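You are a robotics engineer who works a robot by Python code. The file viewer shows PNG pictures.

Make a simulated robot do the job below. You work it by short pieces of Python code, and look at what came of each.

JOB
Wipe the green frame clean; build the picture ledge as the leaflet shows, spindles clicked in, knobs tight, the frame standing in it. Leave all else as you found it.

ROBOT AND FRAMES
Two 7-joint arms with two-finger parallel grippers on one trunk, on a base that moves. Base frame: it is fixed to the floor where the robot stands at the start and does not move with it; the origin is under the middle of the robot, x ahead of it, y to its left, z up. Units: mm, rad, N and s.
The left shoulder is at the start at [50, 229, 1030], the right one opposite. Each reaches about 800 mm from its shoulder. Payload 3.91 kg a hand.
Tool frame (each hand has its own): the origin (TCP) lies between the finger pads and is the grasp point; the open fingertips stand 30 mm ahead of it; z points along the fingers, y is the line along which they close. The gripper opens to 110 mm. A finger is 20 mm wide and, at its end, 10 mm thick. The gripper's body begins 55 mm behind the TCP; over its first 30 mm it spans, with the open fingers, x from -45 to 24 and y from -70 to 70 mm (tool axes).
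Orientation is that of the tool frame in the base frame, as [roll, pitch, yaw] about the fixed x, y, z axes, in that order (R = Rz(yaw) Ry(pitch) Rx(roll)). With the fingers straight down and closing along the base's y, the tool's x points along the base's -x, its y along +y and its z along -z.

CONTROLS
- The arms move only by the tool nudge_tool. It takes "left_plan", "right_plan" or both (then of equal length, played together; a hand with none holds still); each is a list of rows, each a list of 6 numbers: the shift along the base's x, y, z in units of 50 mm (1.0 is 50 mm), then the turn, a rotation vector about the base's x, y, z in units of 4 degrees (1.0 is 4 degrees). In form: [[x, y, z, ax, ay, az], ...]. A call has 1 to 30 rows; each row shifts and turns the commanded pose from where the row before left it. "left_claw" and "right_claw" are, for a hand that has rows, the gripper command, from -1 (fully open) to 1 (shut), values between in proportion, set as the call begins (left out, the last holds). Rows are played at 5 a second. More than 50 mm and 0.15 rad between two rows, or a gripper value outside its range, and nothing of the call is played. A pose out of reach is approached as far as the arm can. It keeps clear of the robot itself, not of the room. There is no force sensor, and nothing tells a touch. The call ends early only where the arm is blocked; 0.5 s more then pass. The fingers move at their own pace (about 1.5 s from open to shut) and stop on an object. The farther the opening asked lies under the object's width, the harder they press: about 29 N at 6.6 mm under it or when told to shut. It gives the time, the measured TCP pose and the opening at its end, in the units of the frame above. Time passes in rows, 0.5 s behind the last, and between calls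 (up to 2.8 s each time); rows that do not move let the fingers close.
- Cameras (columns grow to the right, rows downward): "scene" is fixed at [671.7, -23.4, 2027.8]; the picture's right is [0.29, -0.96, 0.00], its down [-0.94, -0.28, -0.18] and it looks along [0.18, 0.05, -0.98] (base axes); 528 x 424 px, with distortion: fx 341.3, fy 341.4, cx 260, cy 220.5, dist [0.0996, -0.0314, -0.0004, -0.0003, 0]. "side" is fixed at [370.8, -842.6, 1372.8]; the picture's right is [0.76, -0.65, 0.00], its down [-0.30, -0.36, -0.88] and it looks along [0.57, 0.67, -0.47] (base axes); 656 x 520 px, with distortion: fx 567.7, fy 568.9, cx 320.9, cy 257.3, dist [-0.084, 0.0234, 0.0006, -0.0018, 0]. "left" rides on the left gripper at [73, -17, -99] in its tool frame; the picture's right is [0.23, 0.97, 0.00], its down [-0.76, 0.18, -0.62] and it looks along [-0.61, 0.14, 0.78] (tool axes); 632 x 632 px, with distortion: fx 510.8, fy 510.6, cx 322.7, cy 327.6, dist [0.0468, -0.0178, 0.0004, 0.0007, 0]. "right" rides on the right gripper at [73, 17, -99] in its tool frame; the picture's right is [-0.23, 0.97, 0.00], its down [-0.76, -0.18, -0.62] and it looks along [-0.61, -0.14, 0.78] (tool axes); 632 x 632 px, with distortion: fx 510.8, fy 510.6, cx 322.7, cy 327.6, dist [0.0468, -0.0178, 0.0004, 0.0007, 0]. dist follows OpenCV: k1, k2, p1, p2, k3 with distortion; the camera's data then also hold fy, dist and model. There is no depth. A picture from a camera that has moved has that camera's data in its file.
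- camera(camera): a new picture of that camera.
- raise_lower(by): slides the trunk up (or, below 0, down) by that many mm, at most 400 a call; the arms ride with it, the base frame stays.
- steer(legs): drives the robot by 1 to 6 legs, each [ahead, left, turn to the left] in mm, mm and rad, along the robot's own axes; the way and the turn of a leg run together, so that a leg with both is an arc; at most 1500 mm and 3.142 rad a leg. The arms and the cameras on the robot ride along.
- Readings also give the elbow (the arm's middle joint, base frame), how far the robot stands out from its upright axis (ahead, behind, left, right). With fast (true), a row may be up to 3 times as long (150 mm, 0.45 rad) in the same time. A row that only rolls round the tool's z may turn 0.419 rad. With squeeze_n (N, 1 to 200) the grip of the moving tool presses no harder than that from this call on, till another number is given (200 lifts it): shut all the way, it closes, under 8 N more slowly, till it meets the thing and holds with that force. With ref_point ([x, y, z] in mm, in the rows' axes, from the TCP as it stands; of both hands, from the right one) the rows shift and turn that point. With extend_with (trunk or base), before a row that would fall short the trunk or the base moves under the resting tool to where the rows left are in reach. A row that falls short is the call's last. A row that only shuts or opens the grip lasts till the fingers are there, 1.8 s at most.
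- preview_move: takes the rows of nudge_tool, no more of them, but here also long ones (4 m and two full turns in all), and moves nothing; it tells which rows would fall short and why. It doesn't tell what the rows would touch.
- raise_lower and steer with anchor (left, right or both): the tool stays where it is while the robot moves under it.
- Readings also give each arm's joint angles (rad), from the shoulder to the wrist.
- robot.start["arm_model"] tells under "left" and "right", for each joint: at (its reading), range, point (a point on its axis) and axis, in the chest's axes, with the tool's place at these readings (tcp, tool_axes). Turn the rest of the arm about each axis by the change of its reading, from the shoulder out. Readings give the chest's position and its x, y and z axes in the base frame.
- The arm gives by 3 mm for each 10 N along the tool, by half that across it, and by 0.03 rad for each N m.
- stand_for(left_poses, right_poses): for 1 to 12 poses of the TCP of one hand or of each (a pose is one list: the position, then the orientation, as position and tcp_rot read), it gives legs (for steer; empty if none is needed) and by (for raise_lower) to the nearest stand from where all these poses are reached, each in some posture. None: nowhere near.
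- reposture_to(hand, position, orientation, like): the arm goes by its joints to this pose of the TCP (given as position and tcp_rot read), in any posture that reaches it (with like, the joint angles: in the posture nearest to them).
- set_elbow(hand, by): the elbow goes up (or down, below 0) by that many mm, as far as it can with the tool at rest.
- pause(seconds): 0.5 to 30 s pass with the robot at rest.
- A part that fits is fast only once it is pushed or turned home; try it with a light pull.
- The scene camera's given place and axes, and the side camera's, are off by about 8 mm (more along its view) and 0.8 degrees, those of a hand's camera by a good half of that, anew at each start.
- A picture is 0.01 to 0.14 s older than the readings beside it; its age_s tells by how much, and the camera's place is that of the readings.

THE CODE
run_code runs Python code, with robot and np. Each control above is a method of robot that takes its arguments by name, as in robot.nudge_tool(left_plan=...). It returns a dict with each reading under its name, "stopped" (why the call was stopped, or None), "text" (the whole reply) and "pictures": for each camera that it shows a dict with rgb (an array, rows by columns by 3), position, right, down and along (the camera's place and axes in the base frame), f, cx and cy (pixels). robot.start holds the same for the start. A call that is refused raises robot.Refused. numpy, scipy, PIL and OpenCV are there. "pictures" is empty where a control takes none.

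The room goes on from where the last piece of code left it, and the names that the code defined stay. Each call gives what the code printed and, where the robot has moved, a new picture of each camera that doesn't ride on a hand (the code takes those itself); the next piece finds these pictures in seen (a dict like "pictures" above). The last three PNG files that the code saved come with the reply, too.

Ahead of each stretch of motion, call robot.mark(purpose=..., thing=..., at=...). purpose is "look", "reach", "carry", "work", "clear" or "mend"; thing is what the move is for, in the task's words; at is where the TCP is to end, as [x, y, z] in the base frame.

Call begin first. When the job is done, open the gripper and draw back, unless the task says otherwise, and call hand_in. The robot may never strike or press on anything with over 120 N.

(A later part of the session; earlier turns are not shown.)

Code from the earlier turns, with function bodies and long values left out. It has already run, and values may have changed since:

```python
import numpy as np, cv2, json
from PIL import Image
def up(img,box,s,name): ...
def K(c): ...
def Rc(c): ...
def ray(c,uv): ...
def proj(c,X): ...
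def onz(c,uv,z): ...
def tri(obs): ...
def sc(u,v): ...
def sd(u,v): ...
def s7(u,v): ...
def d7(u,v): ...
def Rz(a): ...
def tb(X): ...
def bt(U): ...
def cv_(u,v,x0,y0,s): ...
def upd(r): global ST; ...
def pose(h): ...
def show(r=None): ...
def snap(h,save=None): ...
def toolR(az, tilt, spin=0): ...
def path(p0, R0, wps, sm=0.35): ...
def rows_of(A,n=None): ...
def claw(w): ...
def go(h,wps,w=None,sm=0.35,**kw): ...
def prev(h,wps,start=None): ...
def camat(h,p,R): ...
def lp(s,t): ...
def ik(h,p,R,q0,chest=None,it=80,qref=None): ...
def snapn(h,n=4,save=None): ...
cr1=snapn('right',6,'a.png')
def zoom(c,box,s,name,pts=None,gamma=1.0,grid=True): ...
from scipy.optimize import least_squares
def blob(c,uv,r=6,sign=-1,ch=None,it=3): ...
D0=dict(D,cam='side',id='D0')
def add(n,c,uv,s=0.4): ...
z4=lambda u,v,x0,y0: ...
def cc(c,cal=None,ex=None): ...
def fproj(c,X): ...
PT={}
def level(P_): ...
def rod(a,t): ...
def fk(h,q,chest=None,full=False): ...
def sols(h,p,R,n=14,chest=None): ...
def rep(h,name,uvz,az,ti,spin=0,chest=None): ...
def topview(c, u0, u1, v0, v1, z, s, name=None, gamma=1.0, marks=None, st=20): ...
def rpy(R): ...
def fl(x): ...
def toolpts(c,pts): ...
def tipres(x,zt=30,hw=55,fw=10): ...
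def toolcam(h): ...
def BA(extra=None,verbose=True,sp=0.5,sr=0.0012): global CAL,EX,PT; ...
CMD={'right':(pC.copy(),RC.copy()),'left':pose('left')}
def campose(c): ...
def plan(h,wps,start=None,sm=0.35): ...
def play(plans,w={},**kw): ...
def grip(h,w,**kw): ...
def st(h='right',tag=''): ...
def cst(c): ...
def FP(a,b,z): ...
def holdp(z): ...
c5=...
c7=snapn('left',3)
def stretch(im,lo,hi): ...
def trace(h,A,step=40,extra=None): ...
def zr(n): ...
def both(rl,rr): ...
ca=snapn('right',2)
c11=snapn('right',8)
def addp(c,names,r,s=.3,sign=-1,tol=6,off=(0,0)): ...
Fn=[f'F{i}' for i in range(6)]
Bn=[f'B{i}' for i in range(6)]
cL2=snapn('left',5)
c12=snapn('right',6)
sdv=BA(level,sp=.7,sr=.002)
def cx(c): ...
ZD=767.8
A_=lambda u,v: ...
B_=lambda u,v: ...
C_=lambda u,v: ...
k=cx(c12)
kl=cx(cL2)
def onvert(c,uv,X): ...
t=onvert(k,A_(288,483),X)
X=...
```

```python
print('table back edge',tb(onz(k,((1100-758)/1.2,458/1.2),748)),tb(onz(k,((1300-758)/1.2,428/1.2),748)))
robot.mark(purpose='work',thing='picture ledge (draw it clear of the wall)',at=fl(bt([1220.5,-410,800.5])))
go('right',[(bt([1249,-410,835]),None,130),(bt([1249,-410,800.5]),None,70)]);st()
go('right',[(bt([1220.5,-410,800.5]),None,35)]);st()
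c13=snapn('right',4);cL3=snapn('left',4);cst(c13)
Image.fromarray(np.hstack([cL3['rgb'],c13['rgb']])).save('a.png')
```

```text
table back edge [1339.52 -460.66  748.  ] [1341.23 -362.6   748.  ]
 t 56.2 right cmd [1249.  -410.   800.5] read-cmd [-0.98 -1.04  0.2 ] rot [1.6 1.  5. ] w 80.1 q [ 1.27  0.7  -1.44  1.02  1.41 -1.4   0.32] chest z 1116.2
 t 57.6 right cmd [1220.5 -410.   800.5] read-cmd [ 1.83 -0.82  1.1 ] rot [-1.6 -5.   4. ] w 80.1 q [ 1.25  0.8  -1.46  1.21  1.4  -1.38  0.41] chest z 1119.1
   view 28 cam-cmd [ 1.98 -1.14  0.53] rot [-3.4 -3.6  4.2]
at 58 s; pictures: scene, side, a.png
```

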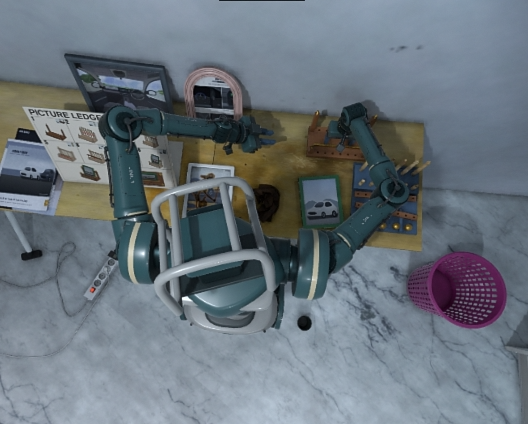

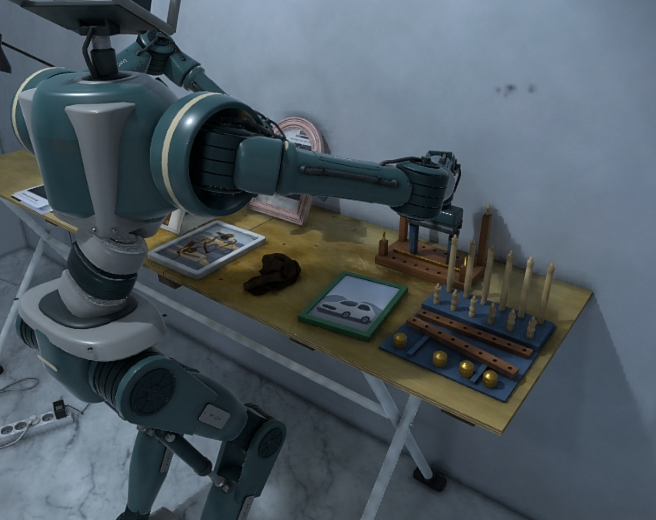

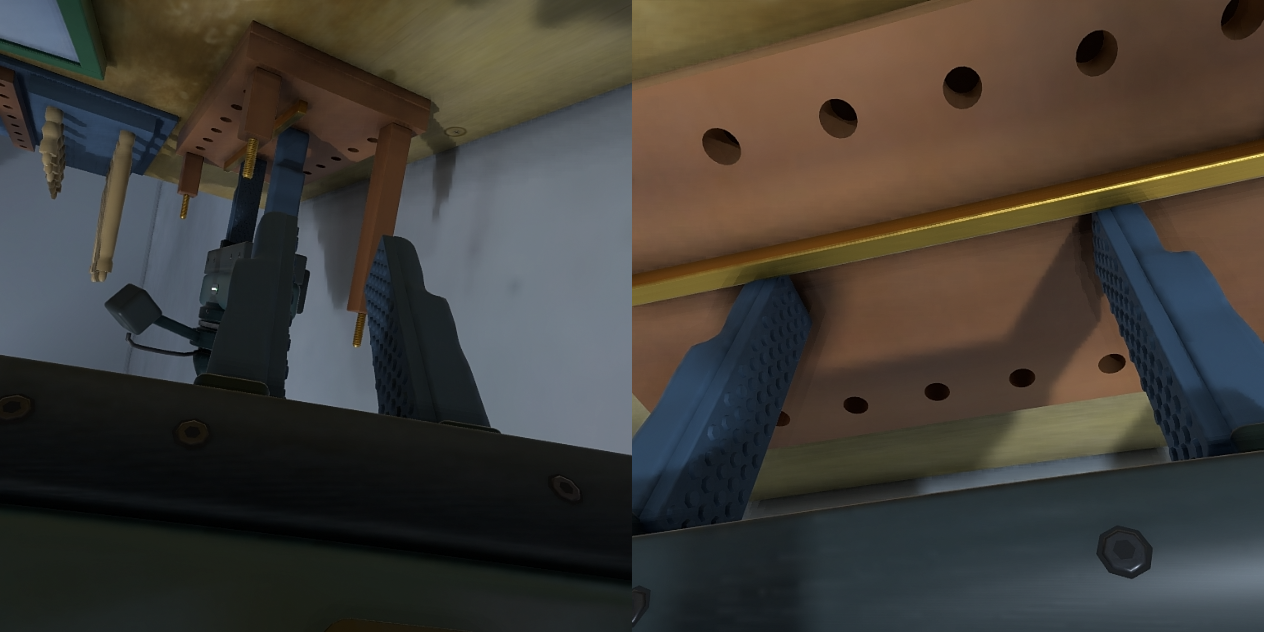

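```python
from scipy.ndimage import map_coordinates, gaussian_filter
def gray(c):
    if 'g' not in c: c['g']=gaussian_filter(c['rgb'].astype(np.float32).mean(2),.6)
    return c['g']
def onzs(k,uvs,z):
    p=cv2.undistortPoints(np.array(uvs,float).reshape(-1,1,2),K(k),np.array(k['dist'],float))[:,0]
    d=np.c_[p,np.ones(len(p))]@Rc(k);o=np.array(k['position']);return o+d*((z-o[2])/d[:,2])[:,None]
def hole(c,X,r=4.25,k=None,span=(3.5,1.3,1.0),minn=18):
    # fit a circle's rim near X (base frame) on the level plane through X; returns centre, radius, rms, n
    k=k or cc(c);g=np.log(gray(c)+8);X=np.array(X,float);an=np.linspace(0,2*np.pi,40,endpoint=False);E=np.c_[np.cos(an),np.sin(an),0*an]
    # coarse search
    best=None
    for dx in np.arange(-span[0],span[0]+.01,.5):
        for dy in np.arange(-span[0],span[0]+.01,.5):
            C=X+[dx,dy,0];a=fproj(k,C+E*(r+.7));b=fproj(k,C+E*(r-.7))
            s=np.clip(map_coordinates(g,a.T[::-1],order=1,mode='nearest')-map_coordinates(g,b.T[::-1],order=1,mode='nearest'),-.3,.35).sum()
            if best is None or s>best[0]: best=(s,C)
    X=best[1]
    for sp in span[1:]:
        rs=np.linspace(r-sp,r+sp,41);pts=[]
        for e in E:
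            uv=fproj(k,X+rs[:,None]*e)
            if uv.min()<1 or uv.max()>630: continue
            p=map_coordinates(gray(c),uv.T[::-1],order=3 if False else 1);d=np.gradient(gaussian_filter(p,1.5));i=int(np.argmax(d))
            if 2<i<38 and p[-1]-p[0]>6:
                w_=np.clip(d-d[i]*.5,0,None);w_[:max(0,i-10)]=0;w_[i+11:]=0;pts.append(X+(w_@rs/w_.sum())*e)
        if len(pts)<minn: return None
        pts=np.array(pts);s=least_squares(lambda x:np.hypot(*(pts[:,:2]-x[:2]).T)-x[2],[X[0],X[1],r],loss='cauchy',f_scale=.1)
        X=np.r_[s.x[:2],X[2]]
    return X,s.x[2],float(np.median(np.abs(s.fun))),len(pts)
PITCH=200/7
def Lpt(L,row,i,z=None):
    # L=(u,v,yaw) of the deck's centre; row +1 back, -1 front; i=-1 and 6 are the studs
    return bt(np.array([L[0],L[1],0])+Rz(L[2])@np.array([45*row,(2.5-i)*PITCH,0])+[0,0,ZD if z is None else z])
def fitL(c,L0,ids,verbose=True,span=3.5):
    H=[]
    for row,i in ids:
        X=Lpt(L0,row,i);uv=fproj(cc(c),X)[0]
        if uv.min()<10 or uv.max()>622: continue
        h=hole(c,X,span=(span,1.3,1.0))
        if h and h[2]<.15 and abs(h[1]-4.25)<.4: H.append((row,i,h))
    s=least_squares(lambda L:np.concatenate([(Lpt(L,r_,i)-h[0])[:2] for r_,i,h in H]+[[(L[2]-L0[2])*10]]),L0,loss='soft_l1',f_scale=.2,x_scale=[1,1,.01])
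    if verbose: print(' L',s.x[:2],'yaw %.4f'%s.x[2],[(r_,i,tb(h[0]-Lpt(s.x,r_,i))[:2].round(2).tolist(),round(h[1],2)) for r_,i,h in H])
    return s.x,H
ALL=[(r_,i) for r_ in(-1,1) for i in range(6)]
L0,_=fitL(c12,[1247,-410.2,-.007],ALL)
L1,H13=fitL(c13,[1225,-410.2,-.005],ALL)
RS=toolR(0,8)
robot.mark(purpose='reach',thing='long spindle 1',at=fl(bt([1122,-503,950])))
go('right',[(bt([1224,-410,815]),None,60),(bt([1205,-420,930]),None,200),(bt([1160,-470,965]),RS,200),(bt([1118,-503,955]),RS,140)],w=27);st()
c14=snapn('right',6);cL4=snapn('left',6);cst(c14)
Image.fromarray(np.hstack([cL4['rgb'],c14['rgb']])).save('a.png')
```

```text
L [1247.65 -410.78] yaw -0.0073 [(-1, 0, [0.11, -0.04], np.float64(4.22)), (-1, 1, [0.12, -0.02], np.float64(4.21)), (-1, 2, [0.13, -0.01], np.float64(4.21)), (-1, 3, [0.14, -0.0], np.float64(4.21)), (-1, 4, [0.15, -0.02], np.float64(4.23)), (-1, 5, [0.16, 0.01], np.float64(4.22)), (1, 1, [-0.19, -0.11], np.float64(4.2)), (1, 2, [-0.21, -0.02], np.float64(4.22)), (1, 3, [-0.2, 0.05], np.float64(4.18)), (1, 4, [-0.16, 0.08], np.float64(4.14)), (1, 5, [-0.17, 0.07], np.float64(4.17))]
 L [1225.94 -410.43] yaw 0.0045 [(-1, 0, [0.09, 0.01], np.float64(4.23)), (-1, 1, [0.1, 0.01], np.float64(4.24)), (-1, 2, [0.13, -0.02], np.float64(4.24)), (-1, 3, [0.13, -0.05], np.float64(4.24)), (-1, 4, [0.15, -0.09], np.float64(4.25)), (1, 1, [-0.14, -0.07], np.float64(4.21)), (1, 2, [-0.14, 0.0], np.float64(4.19)), (1, 3, [-0.12, 0.05], np.float64(4.19)), (1, 4, [-0.07, 0.06], np.float64(4.19)), (1, 5, [-0.14, 0.09], np.float64(4.2))]
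 t 60.0 right cmd [1118. -503.  955.] read-cmd [1.68 0.63 0.5 ] rot [ 0.6 -2.4  4.1] w 27.1 q [ 1.45  1.35 -1.34  1.75  1.51 -1.55  0.39] chest z 1113.6
   view 30 cam-cmd [ 2.76 -1.04  0.23] rot [-3.1 -0.2  2.8]
at 60 s; pictures: scene, side, a.png
```

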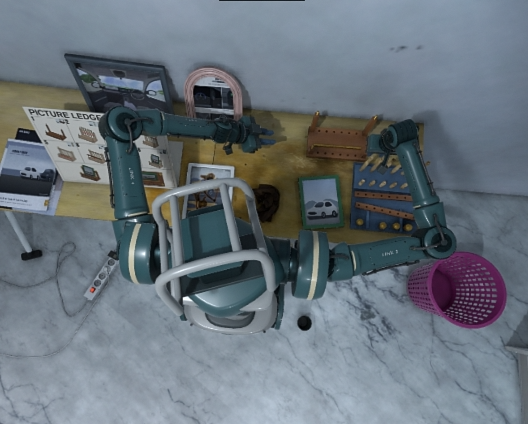

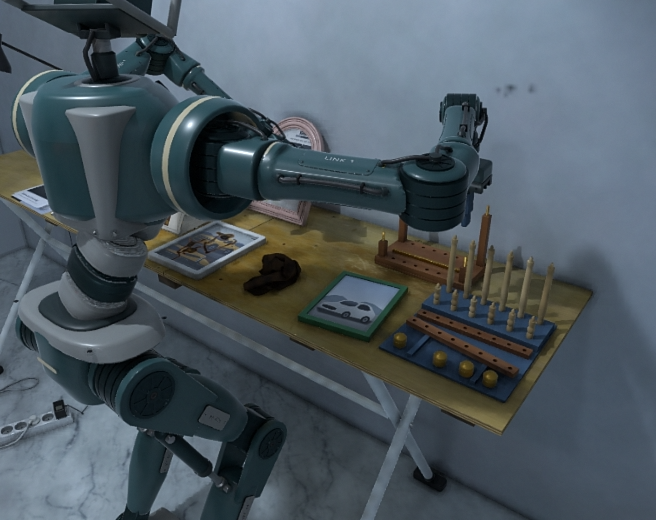

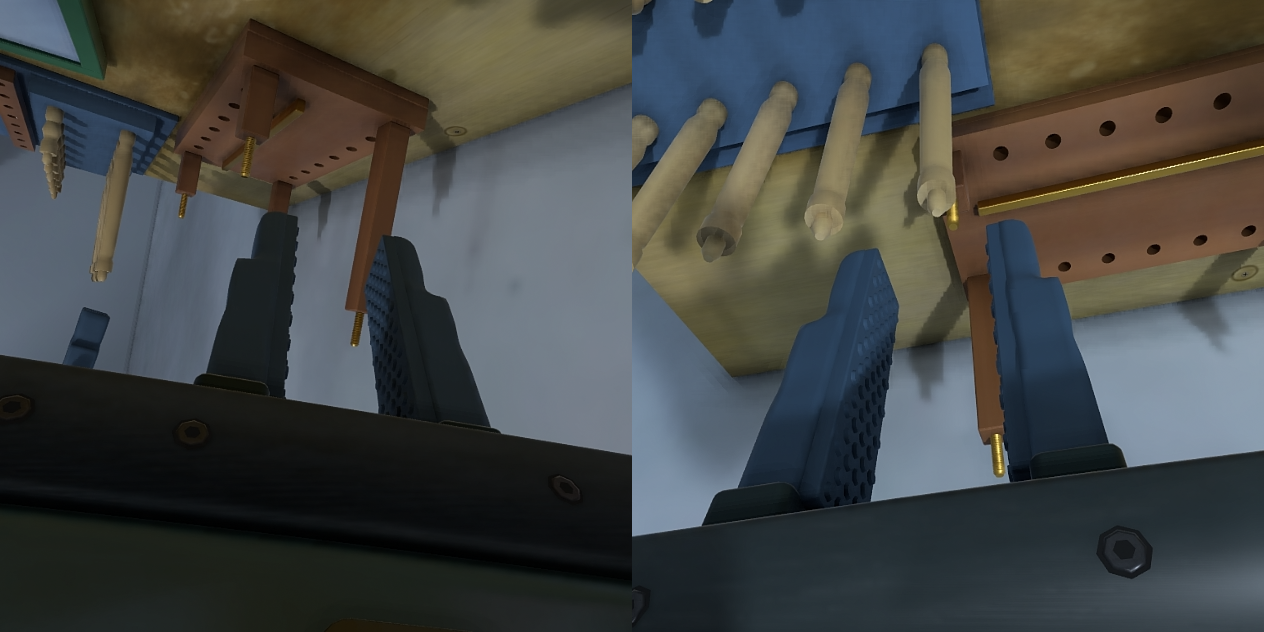

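```python
zoom(c14,(50,30,350,280),4.5,'a.png',gamma=.9)
zoom(cL4,(20,90,170,300),6,'b.png',gamma=.7)
zoom(c7,(270,280,470,430),6,'c.png',gamma=.8)
L1,_=fitL(c14,L1,ALL)
```

```text
L [1225.09 -410.64] yaw 0.0038 [(-1, 1, [0.11, 0.16], np.float64(4.2)), (-1, 2, [0.1, 0.13], np.float64(4.19)), (-1, 3, [0.14, 0.08], np.float64(4.19)), (-1, 4, [0.2, 0.01], np.float64(4.22)), (-1, 5, [0.19, -0.07], np.float64(4.22)), (1, 0, [-0.19, -0.08], np.float64(4.17)), (1, 1, [-0.18, -0.04], np.float64(4.16)), (1, 2, [-0.06, -0.11], np.float64(4.17)), (1, 3, [-0.15, -0.03], np.float64(4.17)), (1, 4, [-0.14, -0.01], np.float64(4.19))]
at 60 s; pictures: a.png, b.png, c.png
```

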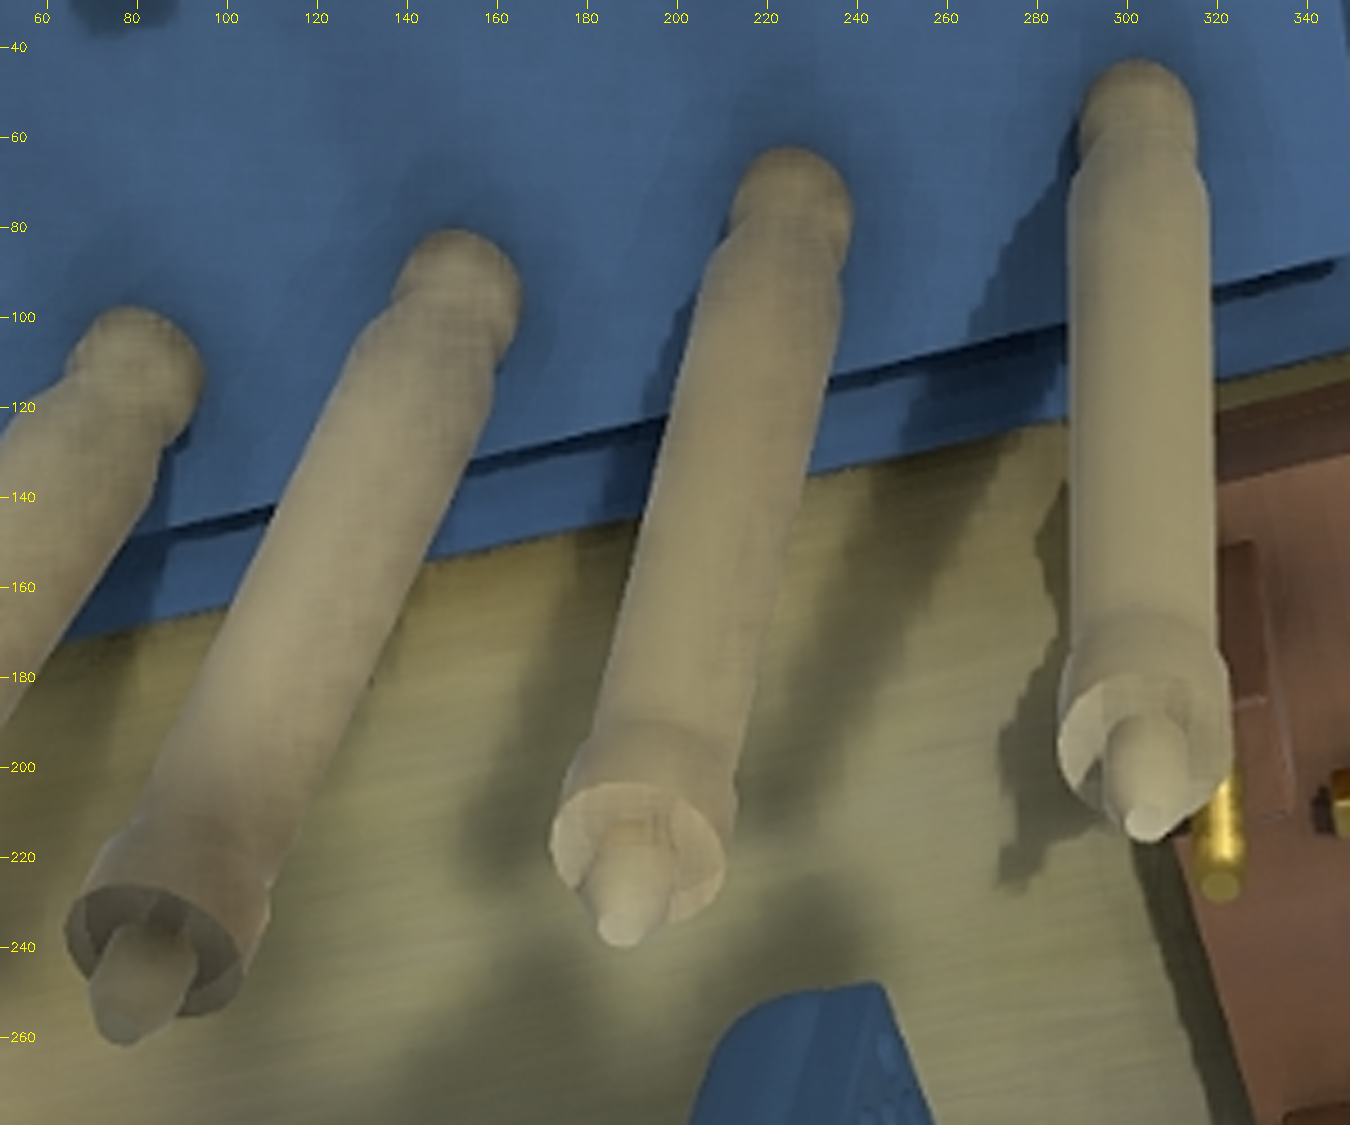

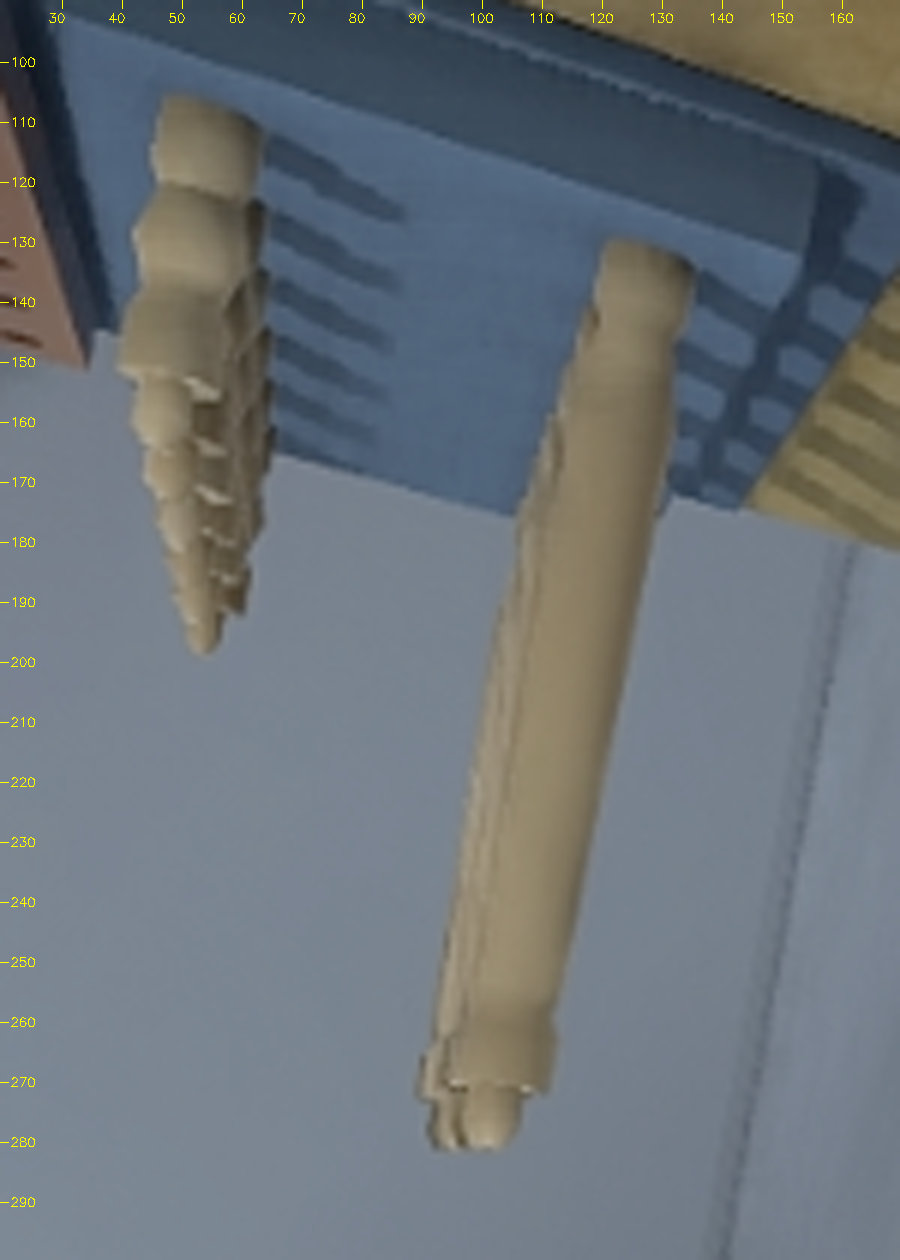

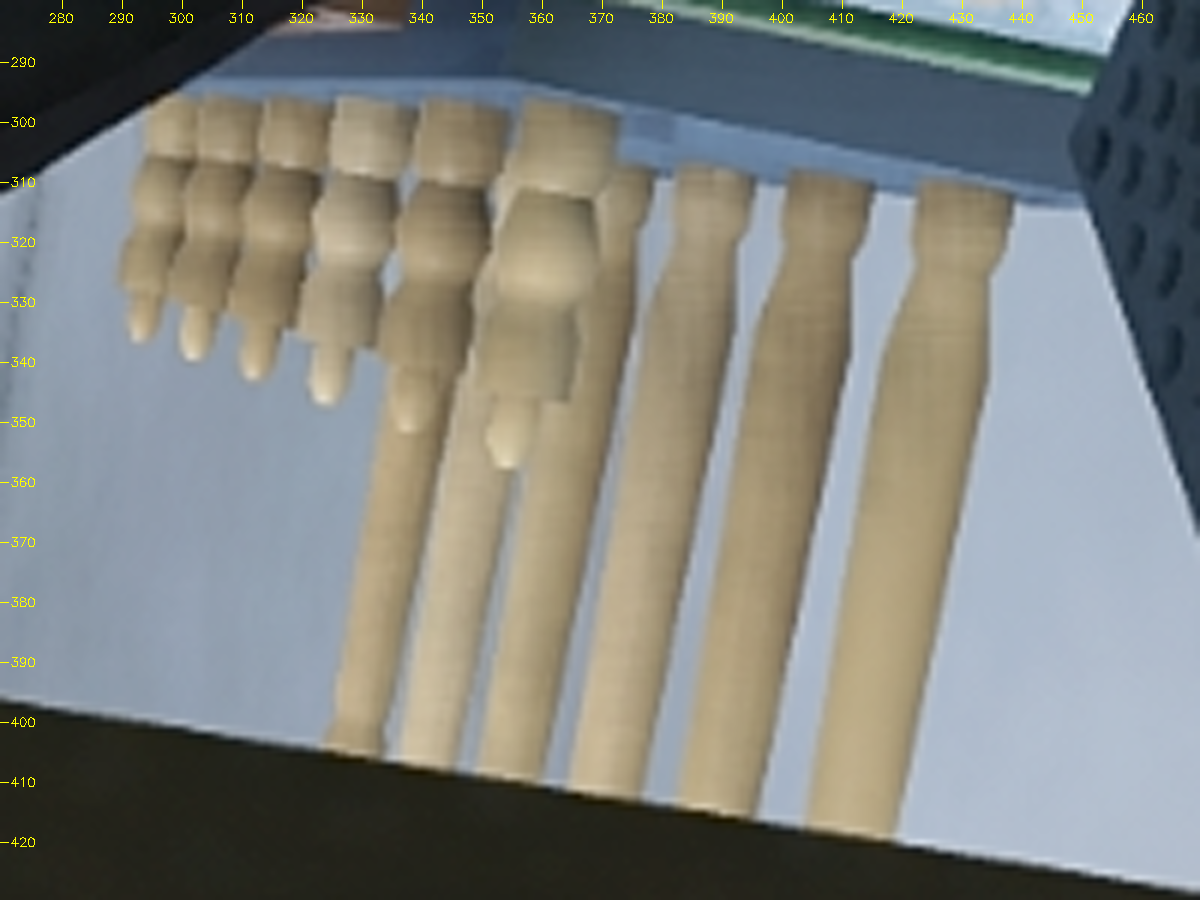

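```python
A_=lambda u,v:cv_(u,v,50,30,4.5);B_=lambda u,v:cv_(u,v,20,90,6)
k=cc(c14);kl=cc(cL4)
def tt(*obs):
    X,e=tri(obs);return tb(X),np.round(e,2)
print('tip',*tt((k,A_(1147,822)),(kl,B_(487,1149))))
print('shoulder',*tt((k,A_(1145,745)),(kl,B_(497,1089))))
print('foot',*tt((k,A_(1137,113)),(kl,B_(648,262))))
print('block corner',*tt((k,A_(1333,262)),(kl,B_(800,253))))
for z in(765,767,769): print(z,[tb(onz(k,A_(*p),z)) for p in[(1137,113),(791,204),(458,287),(135,366)]])
for z in(885,887,889): print(z,[tb(onz(k,A_(*p),z)) for p in[(1145,745),(638,853),(157,950)]],np.linalg.norm(onz(k,A_(1058,745),z)-onz(k,A_(1232,745),z)))
# left camera against the ledge, to see its bias
fitL(cL4,L1,ALL,span=5)
```

```text
tip [1124.08 -505.22  897.36] [1.38 1.38]
shoulder [1123.83 -505.2   888.57] [1.17 1.17]
foot [1123.82 -505.2   768.78] [0.1 0.1]
block corner [1142.97 -487.88  766.42] [1.33 1.33]
765 [array([1125.14, -505.51,  765.  ]), array([1125.41, -544.55,  765.  ]), array([1125.42, -583.57,  765.  ]), array([1125.44, -622.79,  765.  ])]
767 [array([1124.49, -505.35,  767.  ]), array([1124.76, -544.09,  767.  ]), array([1124.77, -582.83,  767.  ]), array([1124.79, -621.75,  767.  ])]
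769 [array([1123.85, -505.19,  769.  ]), array([1124.12, -543.64,  769.  ]), array([1124.13, -582.08,  769.  ]), array([1124.15, -620.71,  769.  ])]
885 [array([1127.33, -505.78,  885.  ]), array([1127.32, -544.72,  885.  ]), array([1127.02, -583.46,  885.  ])] 12.572714204849696
887 [array([1126.14, -505.49,  887.  ]), array([1126.12, -543.9 ,  887.  ]), array([1125.83, -582.1 ,  887.  ])] 12.401238901360498
889 [array([1124.94, -505.2 ,  889.  ]), array([1124.93, -543.07,  889.  ]), array([1124.64, -580.75,  889.  ])] 12.229763597871287
 L [1225.09 -410.64] yaw 0.0038 []
at 60 s; pictures: none, as the robot has not moved
```

```python
robot.mark(purpose='reach',thing='long spindle 1',at=fl(bt([1121.5,-504.4,897.7])))
go('right',[(bt([1121.5,-504.4,925]),None,100),(bt([1121.5,-504.4,897.7]),None,70)]);st()
ca=snapn('right',3);cst(ca)
grip('right',0);st()
cb=snapn('right',5);cst(cb);cl_=snapn('left',4)
Image.fromarray(np.hstack([zoom(ca,(220,30,420,400),2.6,None),zoom(cb,(220,30,420,400),2.6,None),zoom(cl_,(20,80,160,370),3.32,None,gamma=.7)[:962]])).save('a.png')
```

```text
t 61.6 right cmd [1121.5 -504.4  897.7] read-cmd [-0.41 -1.02  0.1 ] rot [ 0.6 -0.4  2.1] w 27.1 q [ 1.34  1.35 -1.39  1.74  1.46 -1.41  0.39] chest z 1113.6
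   view 32 cam-cmd [-0.11 -0.85 -0.41] rot [-2.8  1.4  2.2]
 t 62.3 right cmd [1121.5 -504.4  897.7] read-cmd [-0.41 -1.02  0.  ] rot [ 0.6 -0.4  4.1] w 10.8 q [ 1.34  1.35 -1.39  1.74  1.46 -1.41  0.39] chest z 1113.6
   view 33 cam-cmd [-0.1  -0.92 -0.39] rot [-2.5  1.1  2.3]
at 62 s; pictures: scene, side, a.png
```

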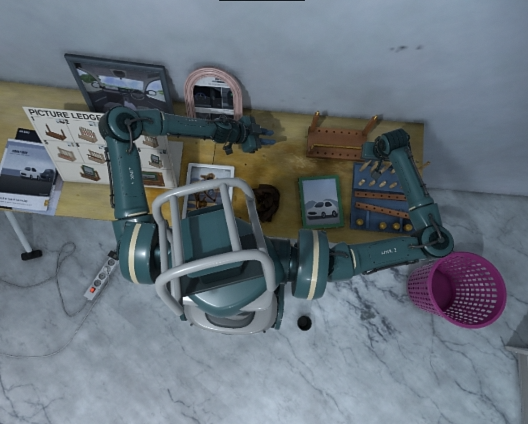

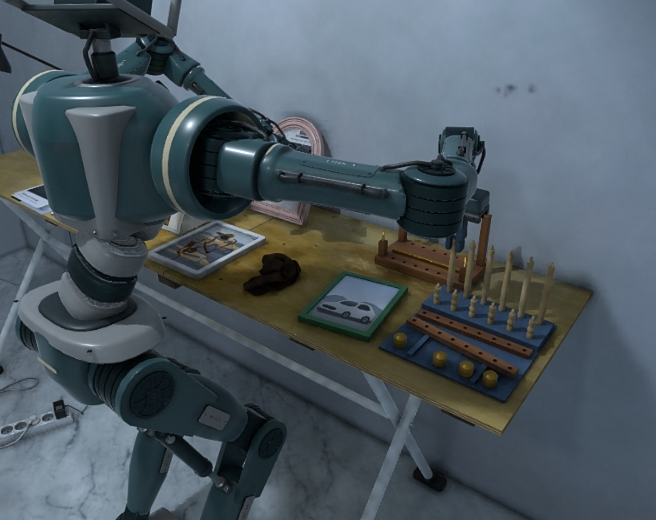

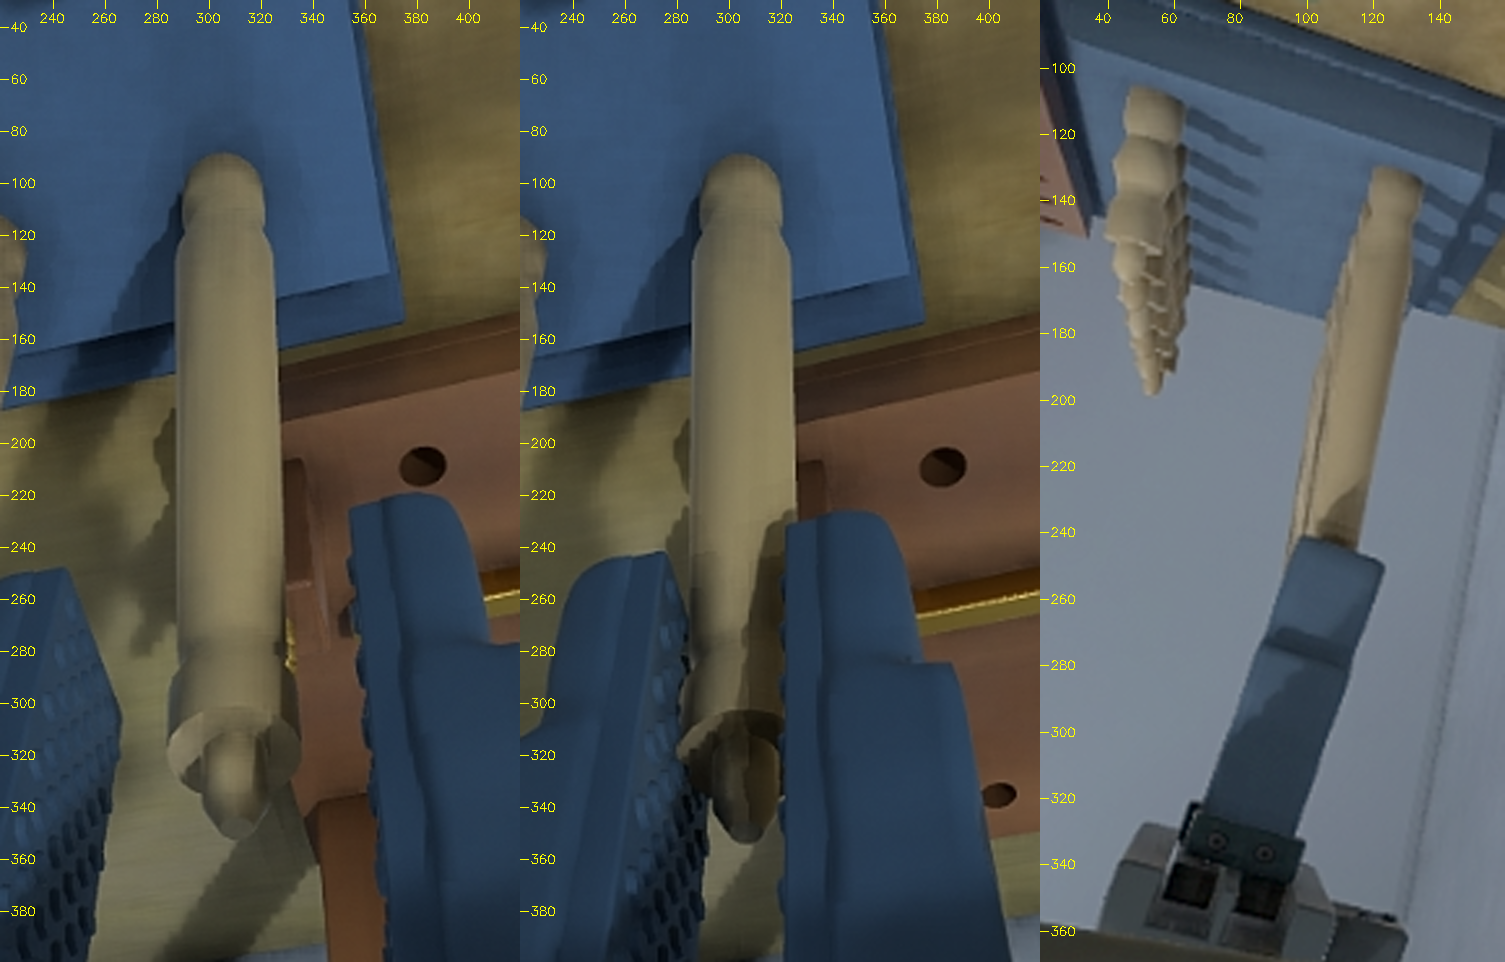

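```python
def totool(c,X):
    p,R=campose(c);return (np.array(X)-p)@R
Z_=lambda u,v,off=0:cv_(u-off,v,220,30,2.6)
print('top before',totool(ca,onz(cc(ca),Z_(234,750),888)),'after',totool(cb,onz(cc(cb),Z_(744,754,520),888)))
print('foot',tb(onz(cc(cb),Z_(743,190,520),768.5)),totool(cb,onz(cc(cb),Z_(743,190,520),768.5)),tb(onz(cc(ca),Z_(234,750),888)))
L1=np.array([1225.4,-410.55,0.004])
hB=tb(Lpt(L1,1,0));print(hB)
tgt=bt([hB[0]-3,hB[1]+1,917])
robot.mark(purpose='carry',thing='long spindle 1',at=fl(tgt))
go('right',[(bt([1121.5,-504.4,925]),None,70),(bt([1135,-470,960]),None,170),(bt([hB[0]-15,hB[1]-8,945]),None,200),(tgt,None,90)]);st()
c15=snapn('right',5);cst(c15);cl2=snapn('left',5)
Image.fromarray(np.hstack([zoom(c15,(200,30,420,400),2.6,None),zoom(cl2,(280,90,440,330),4.01,None,gamma=.7)[:962]])).save('a.png')
```

```text
top before [-1.21  0.39  9.55] after [-1.5  -0.63  9.62]
foot [1123.02 -504.91  768.5 ] [ 16.19   0.73 127.8 ] [1123.9  -504.88  888.  ]
[1270.11 -338.94  767.8 ]
 t 65.2 right cmd [1267.11 -337.94  917.  ] read-cmd [ 0.98 -0.46 -0.1 ] rot [ 0.6 -0.4  4.1] w 10.8 q [ 1.46  0.67 -1.4   1.24  1.38 -1.52  0.56] chest z 1114.0
   view 35 cam-cmd [ 1.28  0.63 -0.99] rot [-2.4  1.1  1.8]
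at 65 s; pictures: scene, side, a.png
```

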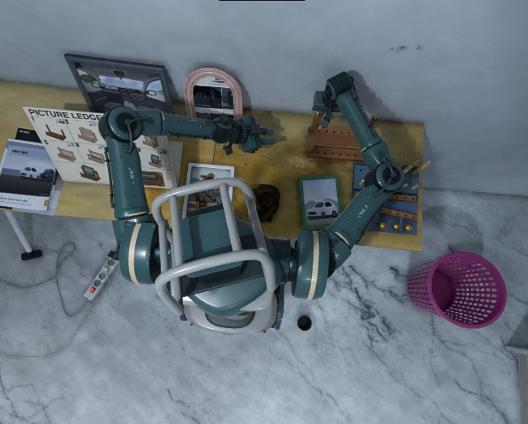

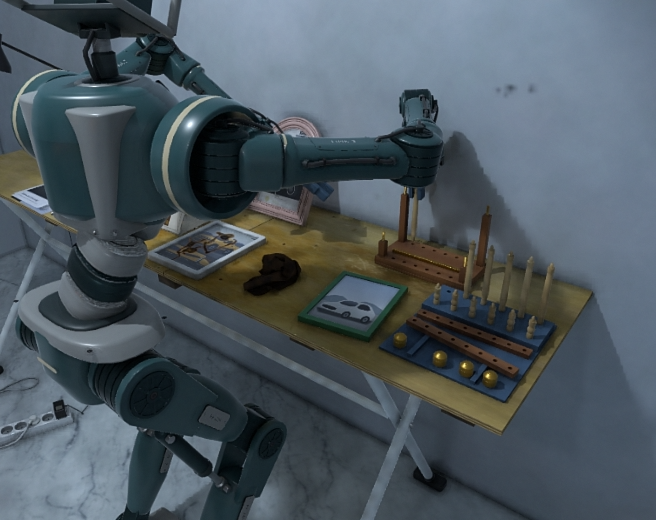

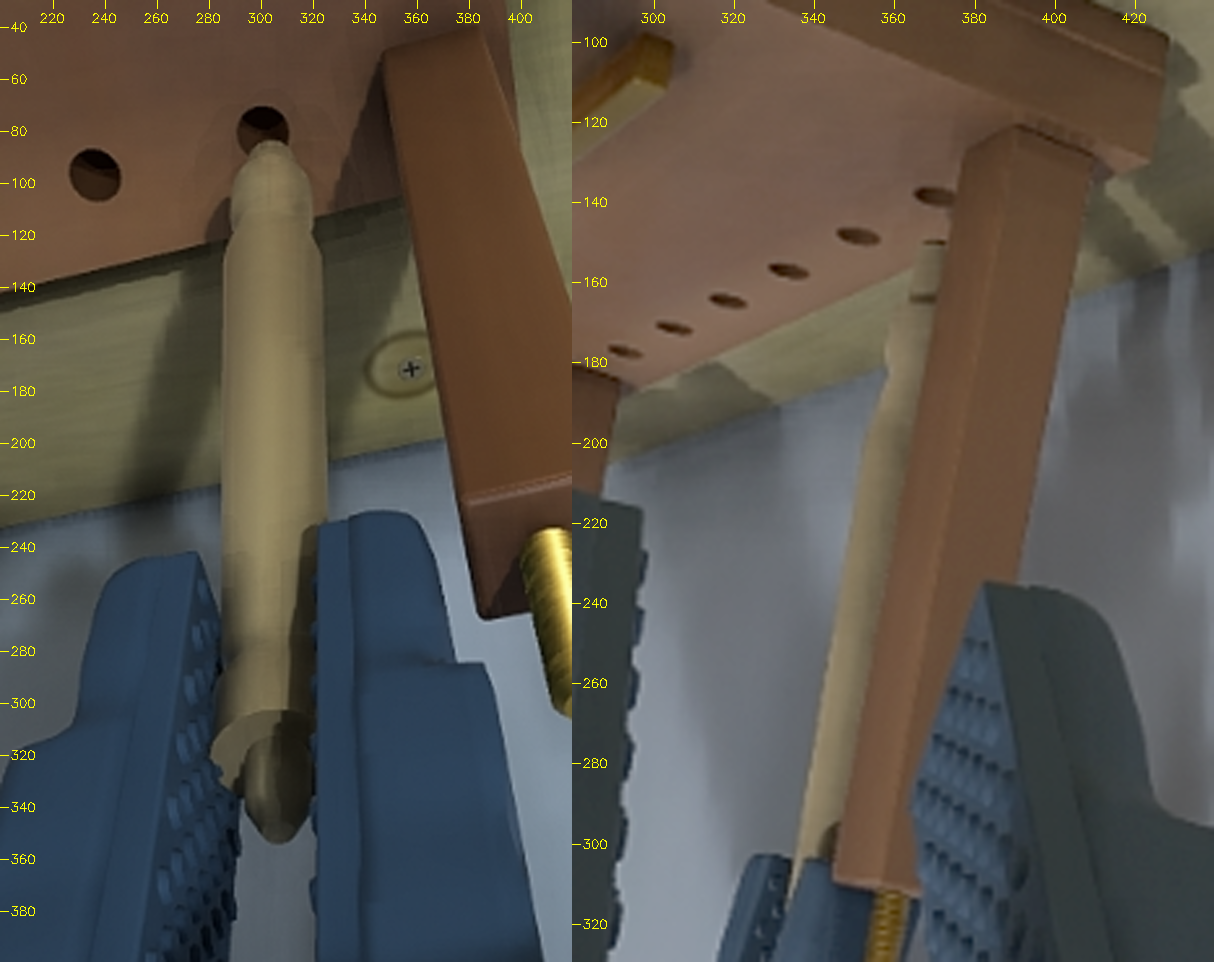

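```python
def rgbf(c):
    if 'f3' not in c: c['f3']=np.dstack([gaussian_filter(c['rgb'][...,i].astype(np.float32),.5) for i in range(3)])
    return c['f3']
def samp(c,uv): return np.stack([map_coordinates(rgbf(c)[...,i],uv.T[::-1],order=1,mode='nearest') for i in range(3)],-1)
def arcfit(c,X,r,angs,k=None,sp=(2.0,1.0,0.8),free_r=False,ret=False):
    # rim of a level circle of radius r near X; angs in deg, 0 = toward the camera
    k=k or cc(c);X=np.array(X,float);d=k['position']-X;a0=np.arctan2(d[1],d[0]);an=a0+np.radians(angs);E=np.c_[np.cos(an),np.sin(an),0*an]
    best=None
    for dx in np.arange(-sp[0],sp[0]+.01,.33):
        for dy in np.arange(-sp[0],sp[0]+.01,.33):
            C=X+[dx,dy,0];s=np.minimum(np.linalg.norm(samp(c,fproj(k,C+E*(r+.5)))-samp(c,fproj(k,C+E*(r-.5))),axis=1),40).sum()
            if best is None or s>best[0]: best=(s,C)
    X=best[1];rr=r
    for s_ in sp[1:]:
        rs=np.linspace(rr-s_,rr+s_,33);pts=[]
        for e in E:
            p=samp(c,fproj(k,X+rs[:,None]*e));g=np.linalg.norm(np.gradient(gaussian_filter(p,(1.5,0)),axis=0),axis=1);i=int(np.argmax(g))
            if 1<i<31:
                w_=np.clip(g-g[i]*.6,0,None);w_[:max(0,i-9)]=0;w_[i+10:]=0;pts.append(X+(w_@rs/w_.sum())*e)
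        pts=np.array(pts)
        s=least_squares(lambda x:np.r_[np.hypot(*(pts[:,:2]-x[:2]).T)-x[2],(x[2]-r)*(.3 if free_r else 100)],[X[0],X[1],rr],loss='cauchy',f_scale=.12)
        X=np.r_[s.x[:2],X[2]];rr=s.x[2]
    out=(X,rr,float(np.median(np.abs(s.fun[:-1]))),len(pts))
    return out+(pts,) if ret else out
def circ(X,r,n=24):
    an=np.linspace(0,2*np.pi,n,endpoint=False);return np.array(X)+r*np.c_[np.cos(an),np.sin(an),0*an]
fo=arcfit(cb,bt([1123,-505,768.5]),6.1,np.linspace(-85,85,35),free_r=True);print('foot in tray',tb(fo[0]),fo[1:])
ft=totool(cb,fo[0]);print('tool',ft)
p,R=campose(c15);X=p+R@ft;print(tb(X))
side=np.r_[np.linspace(-88,-42,14),np.linspace(42,88,14)]
f2=arcfit(c15,X,fo[1],side);print('foot now',tb(f2[0]),f2[1:],totool(c15,f2[0]))
for ln in(9,10,11):
    t2=arcfit(c15,f2[0]-[0,0,ln],3.7,np.linspace(-55,55,20),sp=(1,.8,.6));print('tenon',ln,tb(t2[0]),t2[1:])
L2,H=fitL(c15,L1,[(1,i) for i in range(4)])
h0=hole(c15,Lpt(L2,1,0));print('hole',tb(h0[0]),h0[1:])
a=zoom(c15,(270,55,340,135),11,None,np.r_[fproj(cc(c15),circ(f2[0],fo[1])),fproj(cc(c15),circ(h0[0],4.22))],.8);b=zoom(cl2,(340,115,400,195),11,None,None,.7)
Image.fromarray(np.hstack([a,b])).save('a.png')
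```

```text
foot in tray [1123.54 -505.35  768.5 ] (np.float64(5.896421327577447), 0.04503394475319844, 35)
tool [ 15.68   0.29 127.87]
[1270.52 -337.32  787.19]
foot now [1270.43 -337.52  787.19] (np.float64(5.896452410598864), 0.034837536944604786, 28) [ 15.77   0.09 127.86]
tenon 9 [1269.7  -337.33  778.19] (np.float64(3.7000033272095703), 0.04123462667634281, 20)
tenon 10 [1270.06 -337.41  777.19] (np.float64(3.700004580051637), 0.04183790588167424, 20)
tenon 11 [1270.43 -337.5   776.19] (np.float64(3.7000058764973858), 0.04087959232384786, 20)
 L [1223.87 -409.86] yaw 0.0026 [(1, 0, [0.01, -0.16], np.float64(4.2)), (1, 1, [-0.02, -0.05], np.float64(4.2)), (1, 2, [0.01, 0.06], np.float64(4.2)), (1, 3, [0.0, 0.15], np.float64(4.2))]
hole [1268.69 -338.48  767.8 ] (np.float64(4.194478208021523), 0.031024484565236765, 38)
at 65 s; pictures: a.png
```

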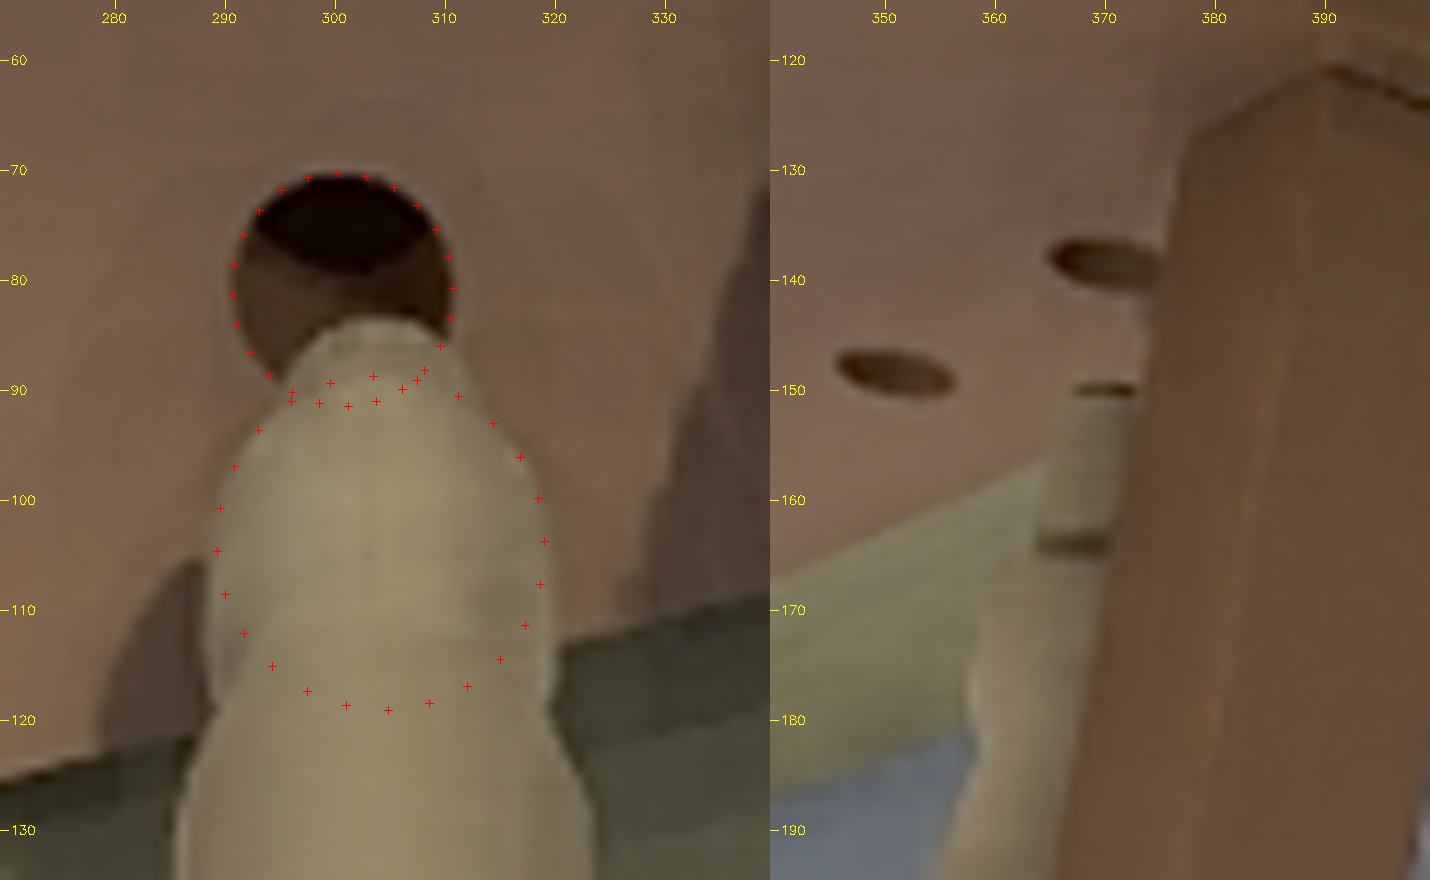

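```python
def rel(h,d,v=40,sm=.25,**kw): return go(h,[(CMD[h][0]+bt(d),None,v)],sm=sm,**kw)
RF=5.9
def footoff(c,ft,row,i,L,show_=True):
    p,R=campose(c);f2=arcfit(c,p+R@ft,RF,side,sp=(1.4,1,.8))
    ids=[(row,j) for j in range(6) if j not in DONE[row] and j!=i]
    return f2
DONE={1:[],-1:[]}
robot.mark(purpose='work',thing='long spindle 1 (press into its hole)',at=fl(bt([1266,-339,896])))
rel('right',[-1.3,-0.9,-6.8],25);st()
c16=snapn('right',5);cst(c16);cl3=snapn('left',5)
p,R=campose(c16);f2=arcfit(c16,p+R@ft,RF,side);print('foot',tb(f2[0]),f2[1:],totool(c16,f2[0]))
L2,H=fitL(c16,L2,[(1,i) for i in range(1,4)]);print('hole by row',tb(Lpt(L2,1,0)))
a=zoom(c16,(270,55,340,135),11,None,np.r_[fproj(cc(c16),circ(f2[0],RF)),fproj(cc(c16),circ(Lpt(L2,1,0),4.22))],.8);b=zoom(cl3,(340,115,400,195),11,None,None,.7)
Image.fromarray(np.hstack([a,b])).save('a.png')
```

```text
t 66.2 right cmd [1265.81 -338.84  910.2 ] read-cmd [ 0.25 -0.98  0.3 ] rot [ 0.6 -0.4  2.1] w 10.8 q [ 1.44  0.68 -1.4   1.25  1.37 -1.5   0.56] chest z 1114.0
   view 37 cam-cmd [ 1.03 -0.26 -0.04] rot [-0.8  1.3  1.7]
foot [1268.88 -339.16  781.35] (np.float64(5.900028595594908), 0.02523384009643781, 28) [ 15.75   0.04 127.86]
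 L [1224.38 -410.2 ] yaw 0.0027 [(1, 1, [-0.01, 0.01], np.float64(4.22)), (1, 2, [0.01, -0.01], np.float64(4.21)), (1, 3, [-0.01, -0.0], np.float64(4.21))]
hole by row [1269.19 -338.65  767.8 ]
at 66 s; pictures: scene, side, a.png
```

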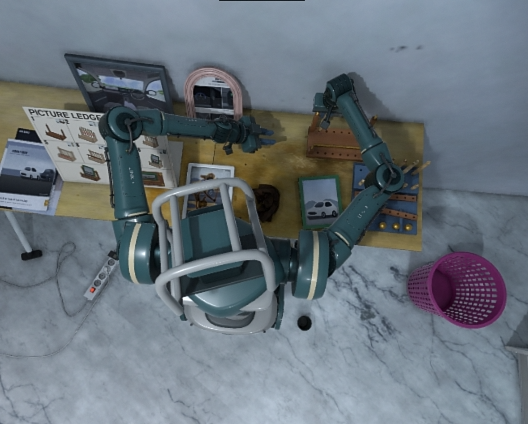

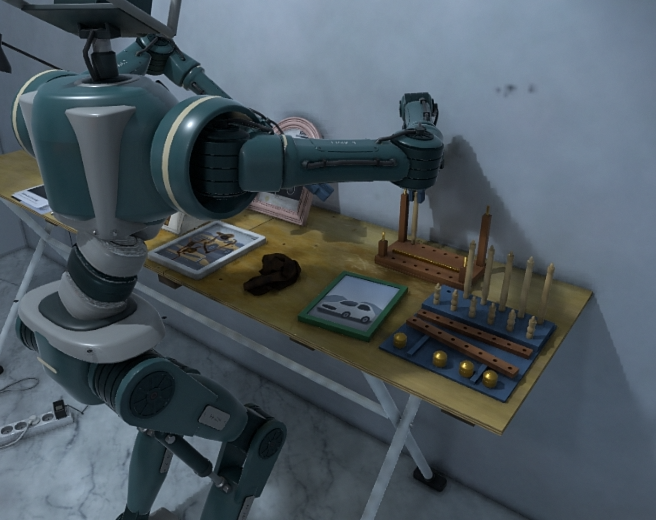

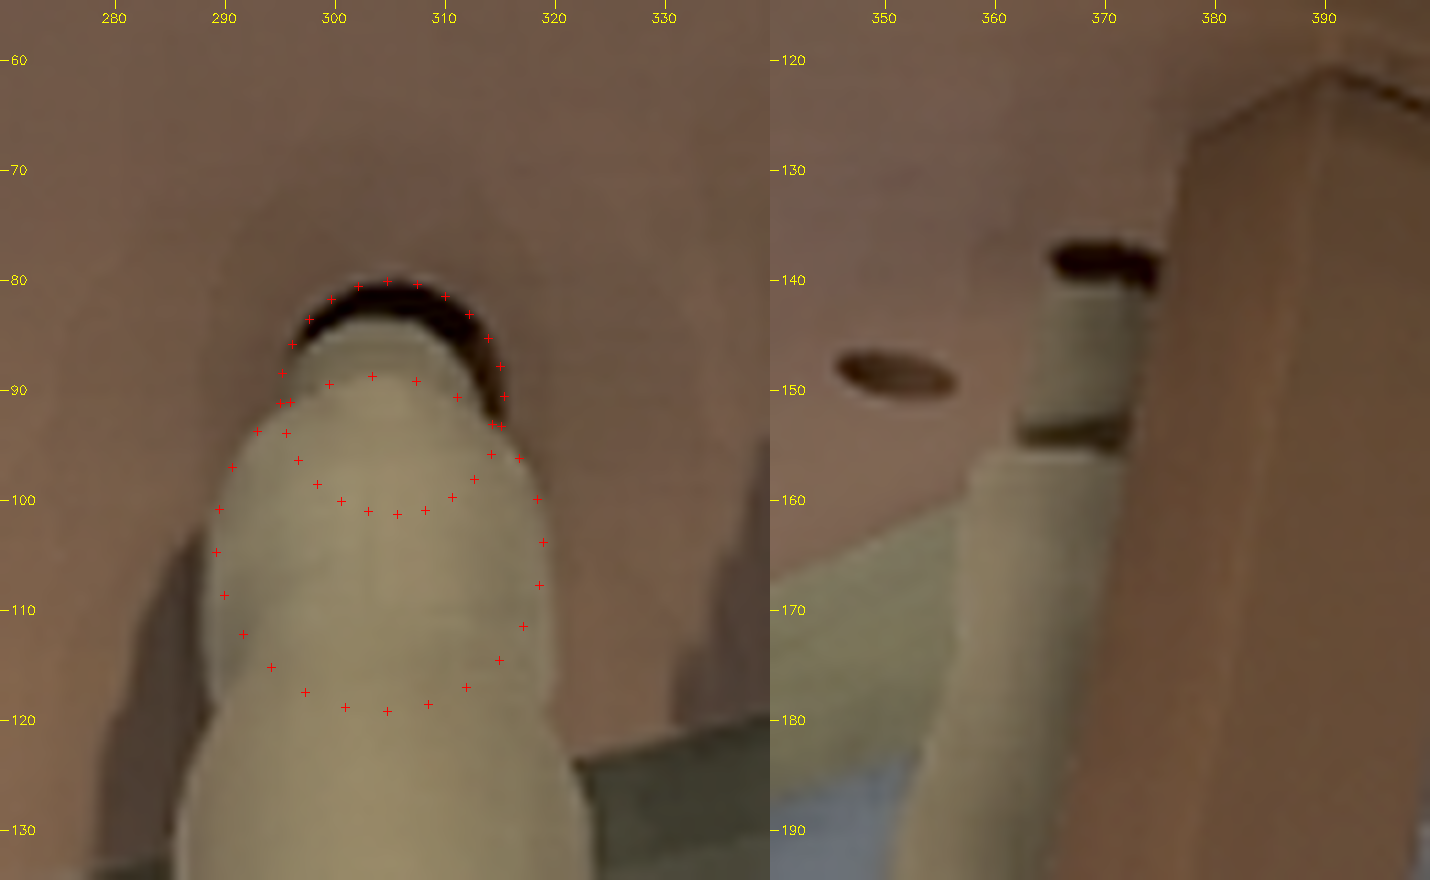

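```python
p0=CMD['right'][0]
go('right',[(p0+bt([.15,.5,-1]),None,8),(p0+bt([.15,.5,-17.5]),None,18)],sm=.2);st()
c17=snapn('right',5);cst(c17);cl4=snapn('left',5)
p,R=campose(c17);f2=arcfit(c17,p+R@ft,RF,side);print('foot',tb(f2[0]),f2[1:],totool(c17,f2[0]))
L3,H=fitL(c17,L2,[(1,i) for i in range(1,4)]);print('hole by row',tb(Lpt(L3,1,0)))
a=zoom(c17,(270,55,340,135),11,None,np.r_[fproj(cc(c17),circ(Lpt(L3,1,0),RF))],.8);b=zoom(cl4,(340,115,400,195),11,None,None,.7)
Image.fromarray(np.hstack([a,b])).save('a.png')
Image.fromarray(np.hstack([zoom(c16,(200,180,420,400),3,None),zoom(c17,(200,180,420,400),3,None)])).save('b.png')
```

```text
t 67.8 right cmd [1265.96 -338.34  892.7 ] read-cmd [0.43 1.11 4.5 ] rot [ 0.6 -2.4  4.1] w 10.8 q [ 1.42  0.67 -1.4   1.24  1.36 -1.48  0.56] chest z 1114.0
   view 39 cam-cmd [1.43 1.27 3.58] rot [-3.4 -0.7  3.9]
foot [1270.38 -337.64  767.47] (np.float64(5.899978412392718), 0.09598600585834882, 28) [ 15.06  -0.14 127.96]
 L [1225.13 -409.24] yaw 0.0052 [(1, 1, [-0.01, -0.05], np.float64(4.22)), (1, 2, [0.01, 0.02], np.float64(4.22)), (1, 3, [-0.0, 0.03], np.float64(4.2))]
hole by row [1269.76 -337.58  767.8 ]
at 68 s; pictures: scene, side, a.png, b.png
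```

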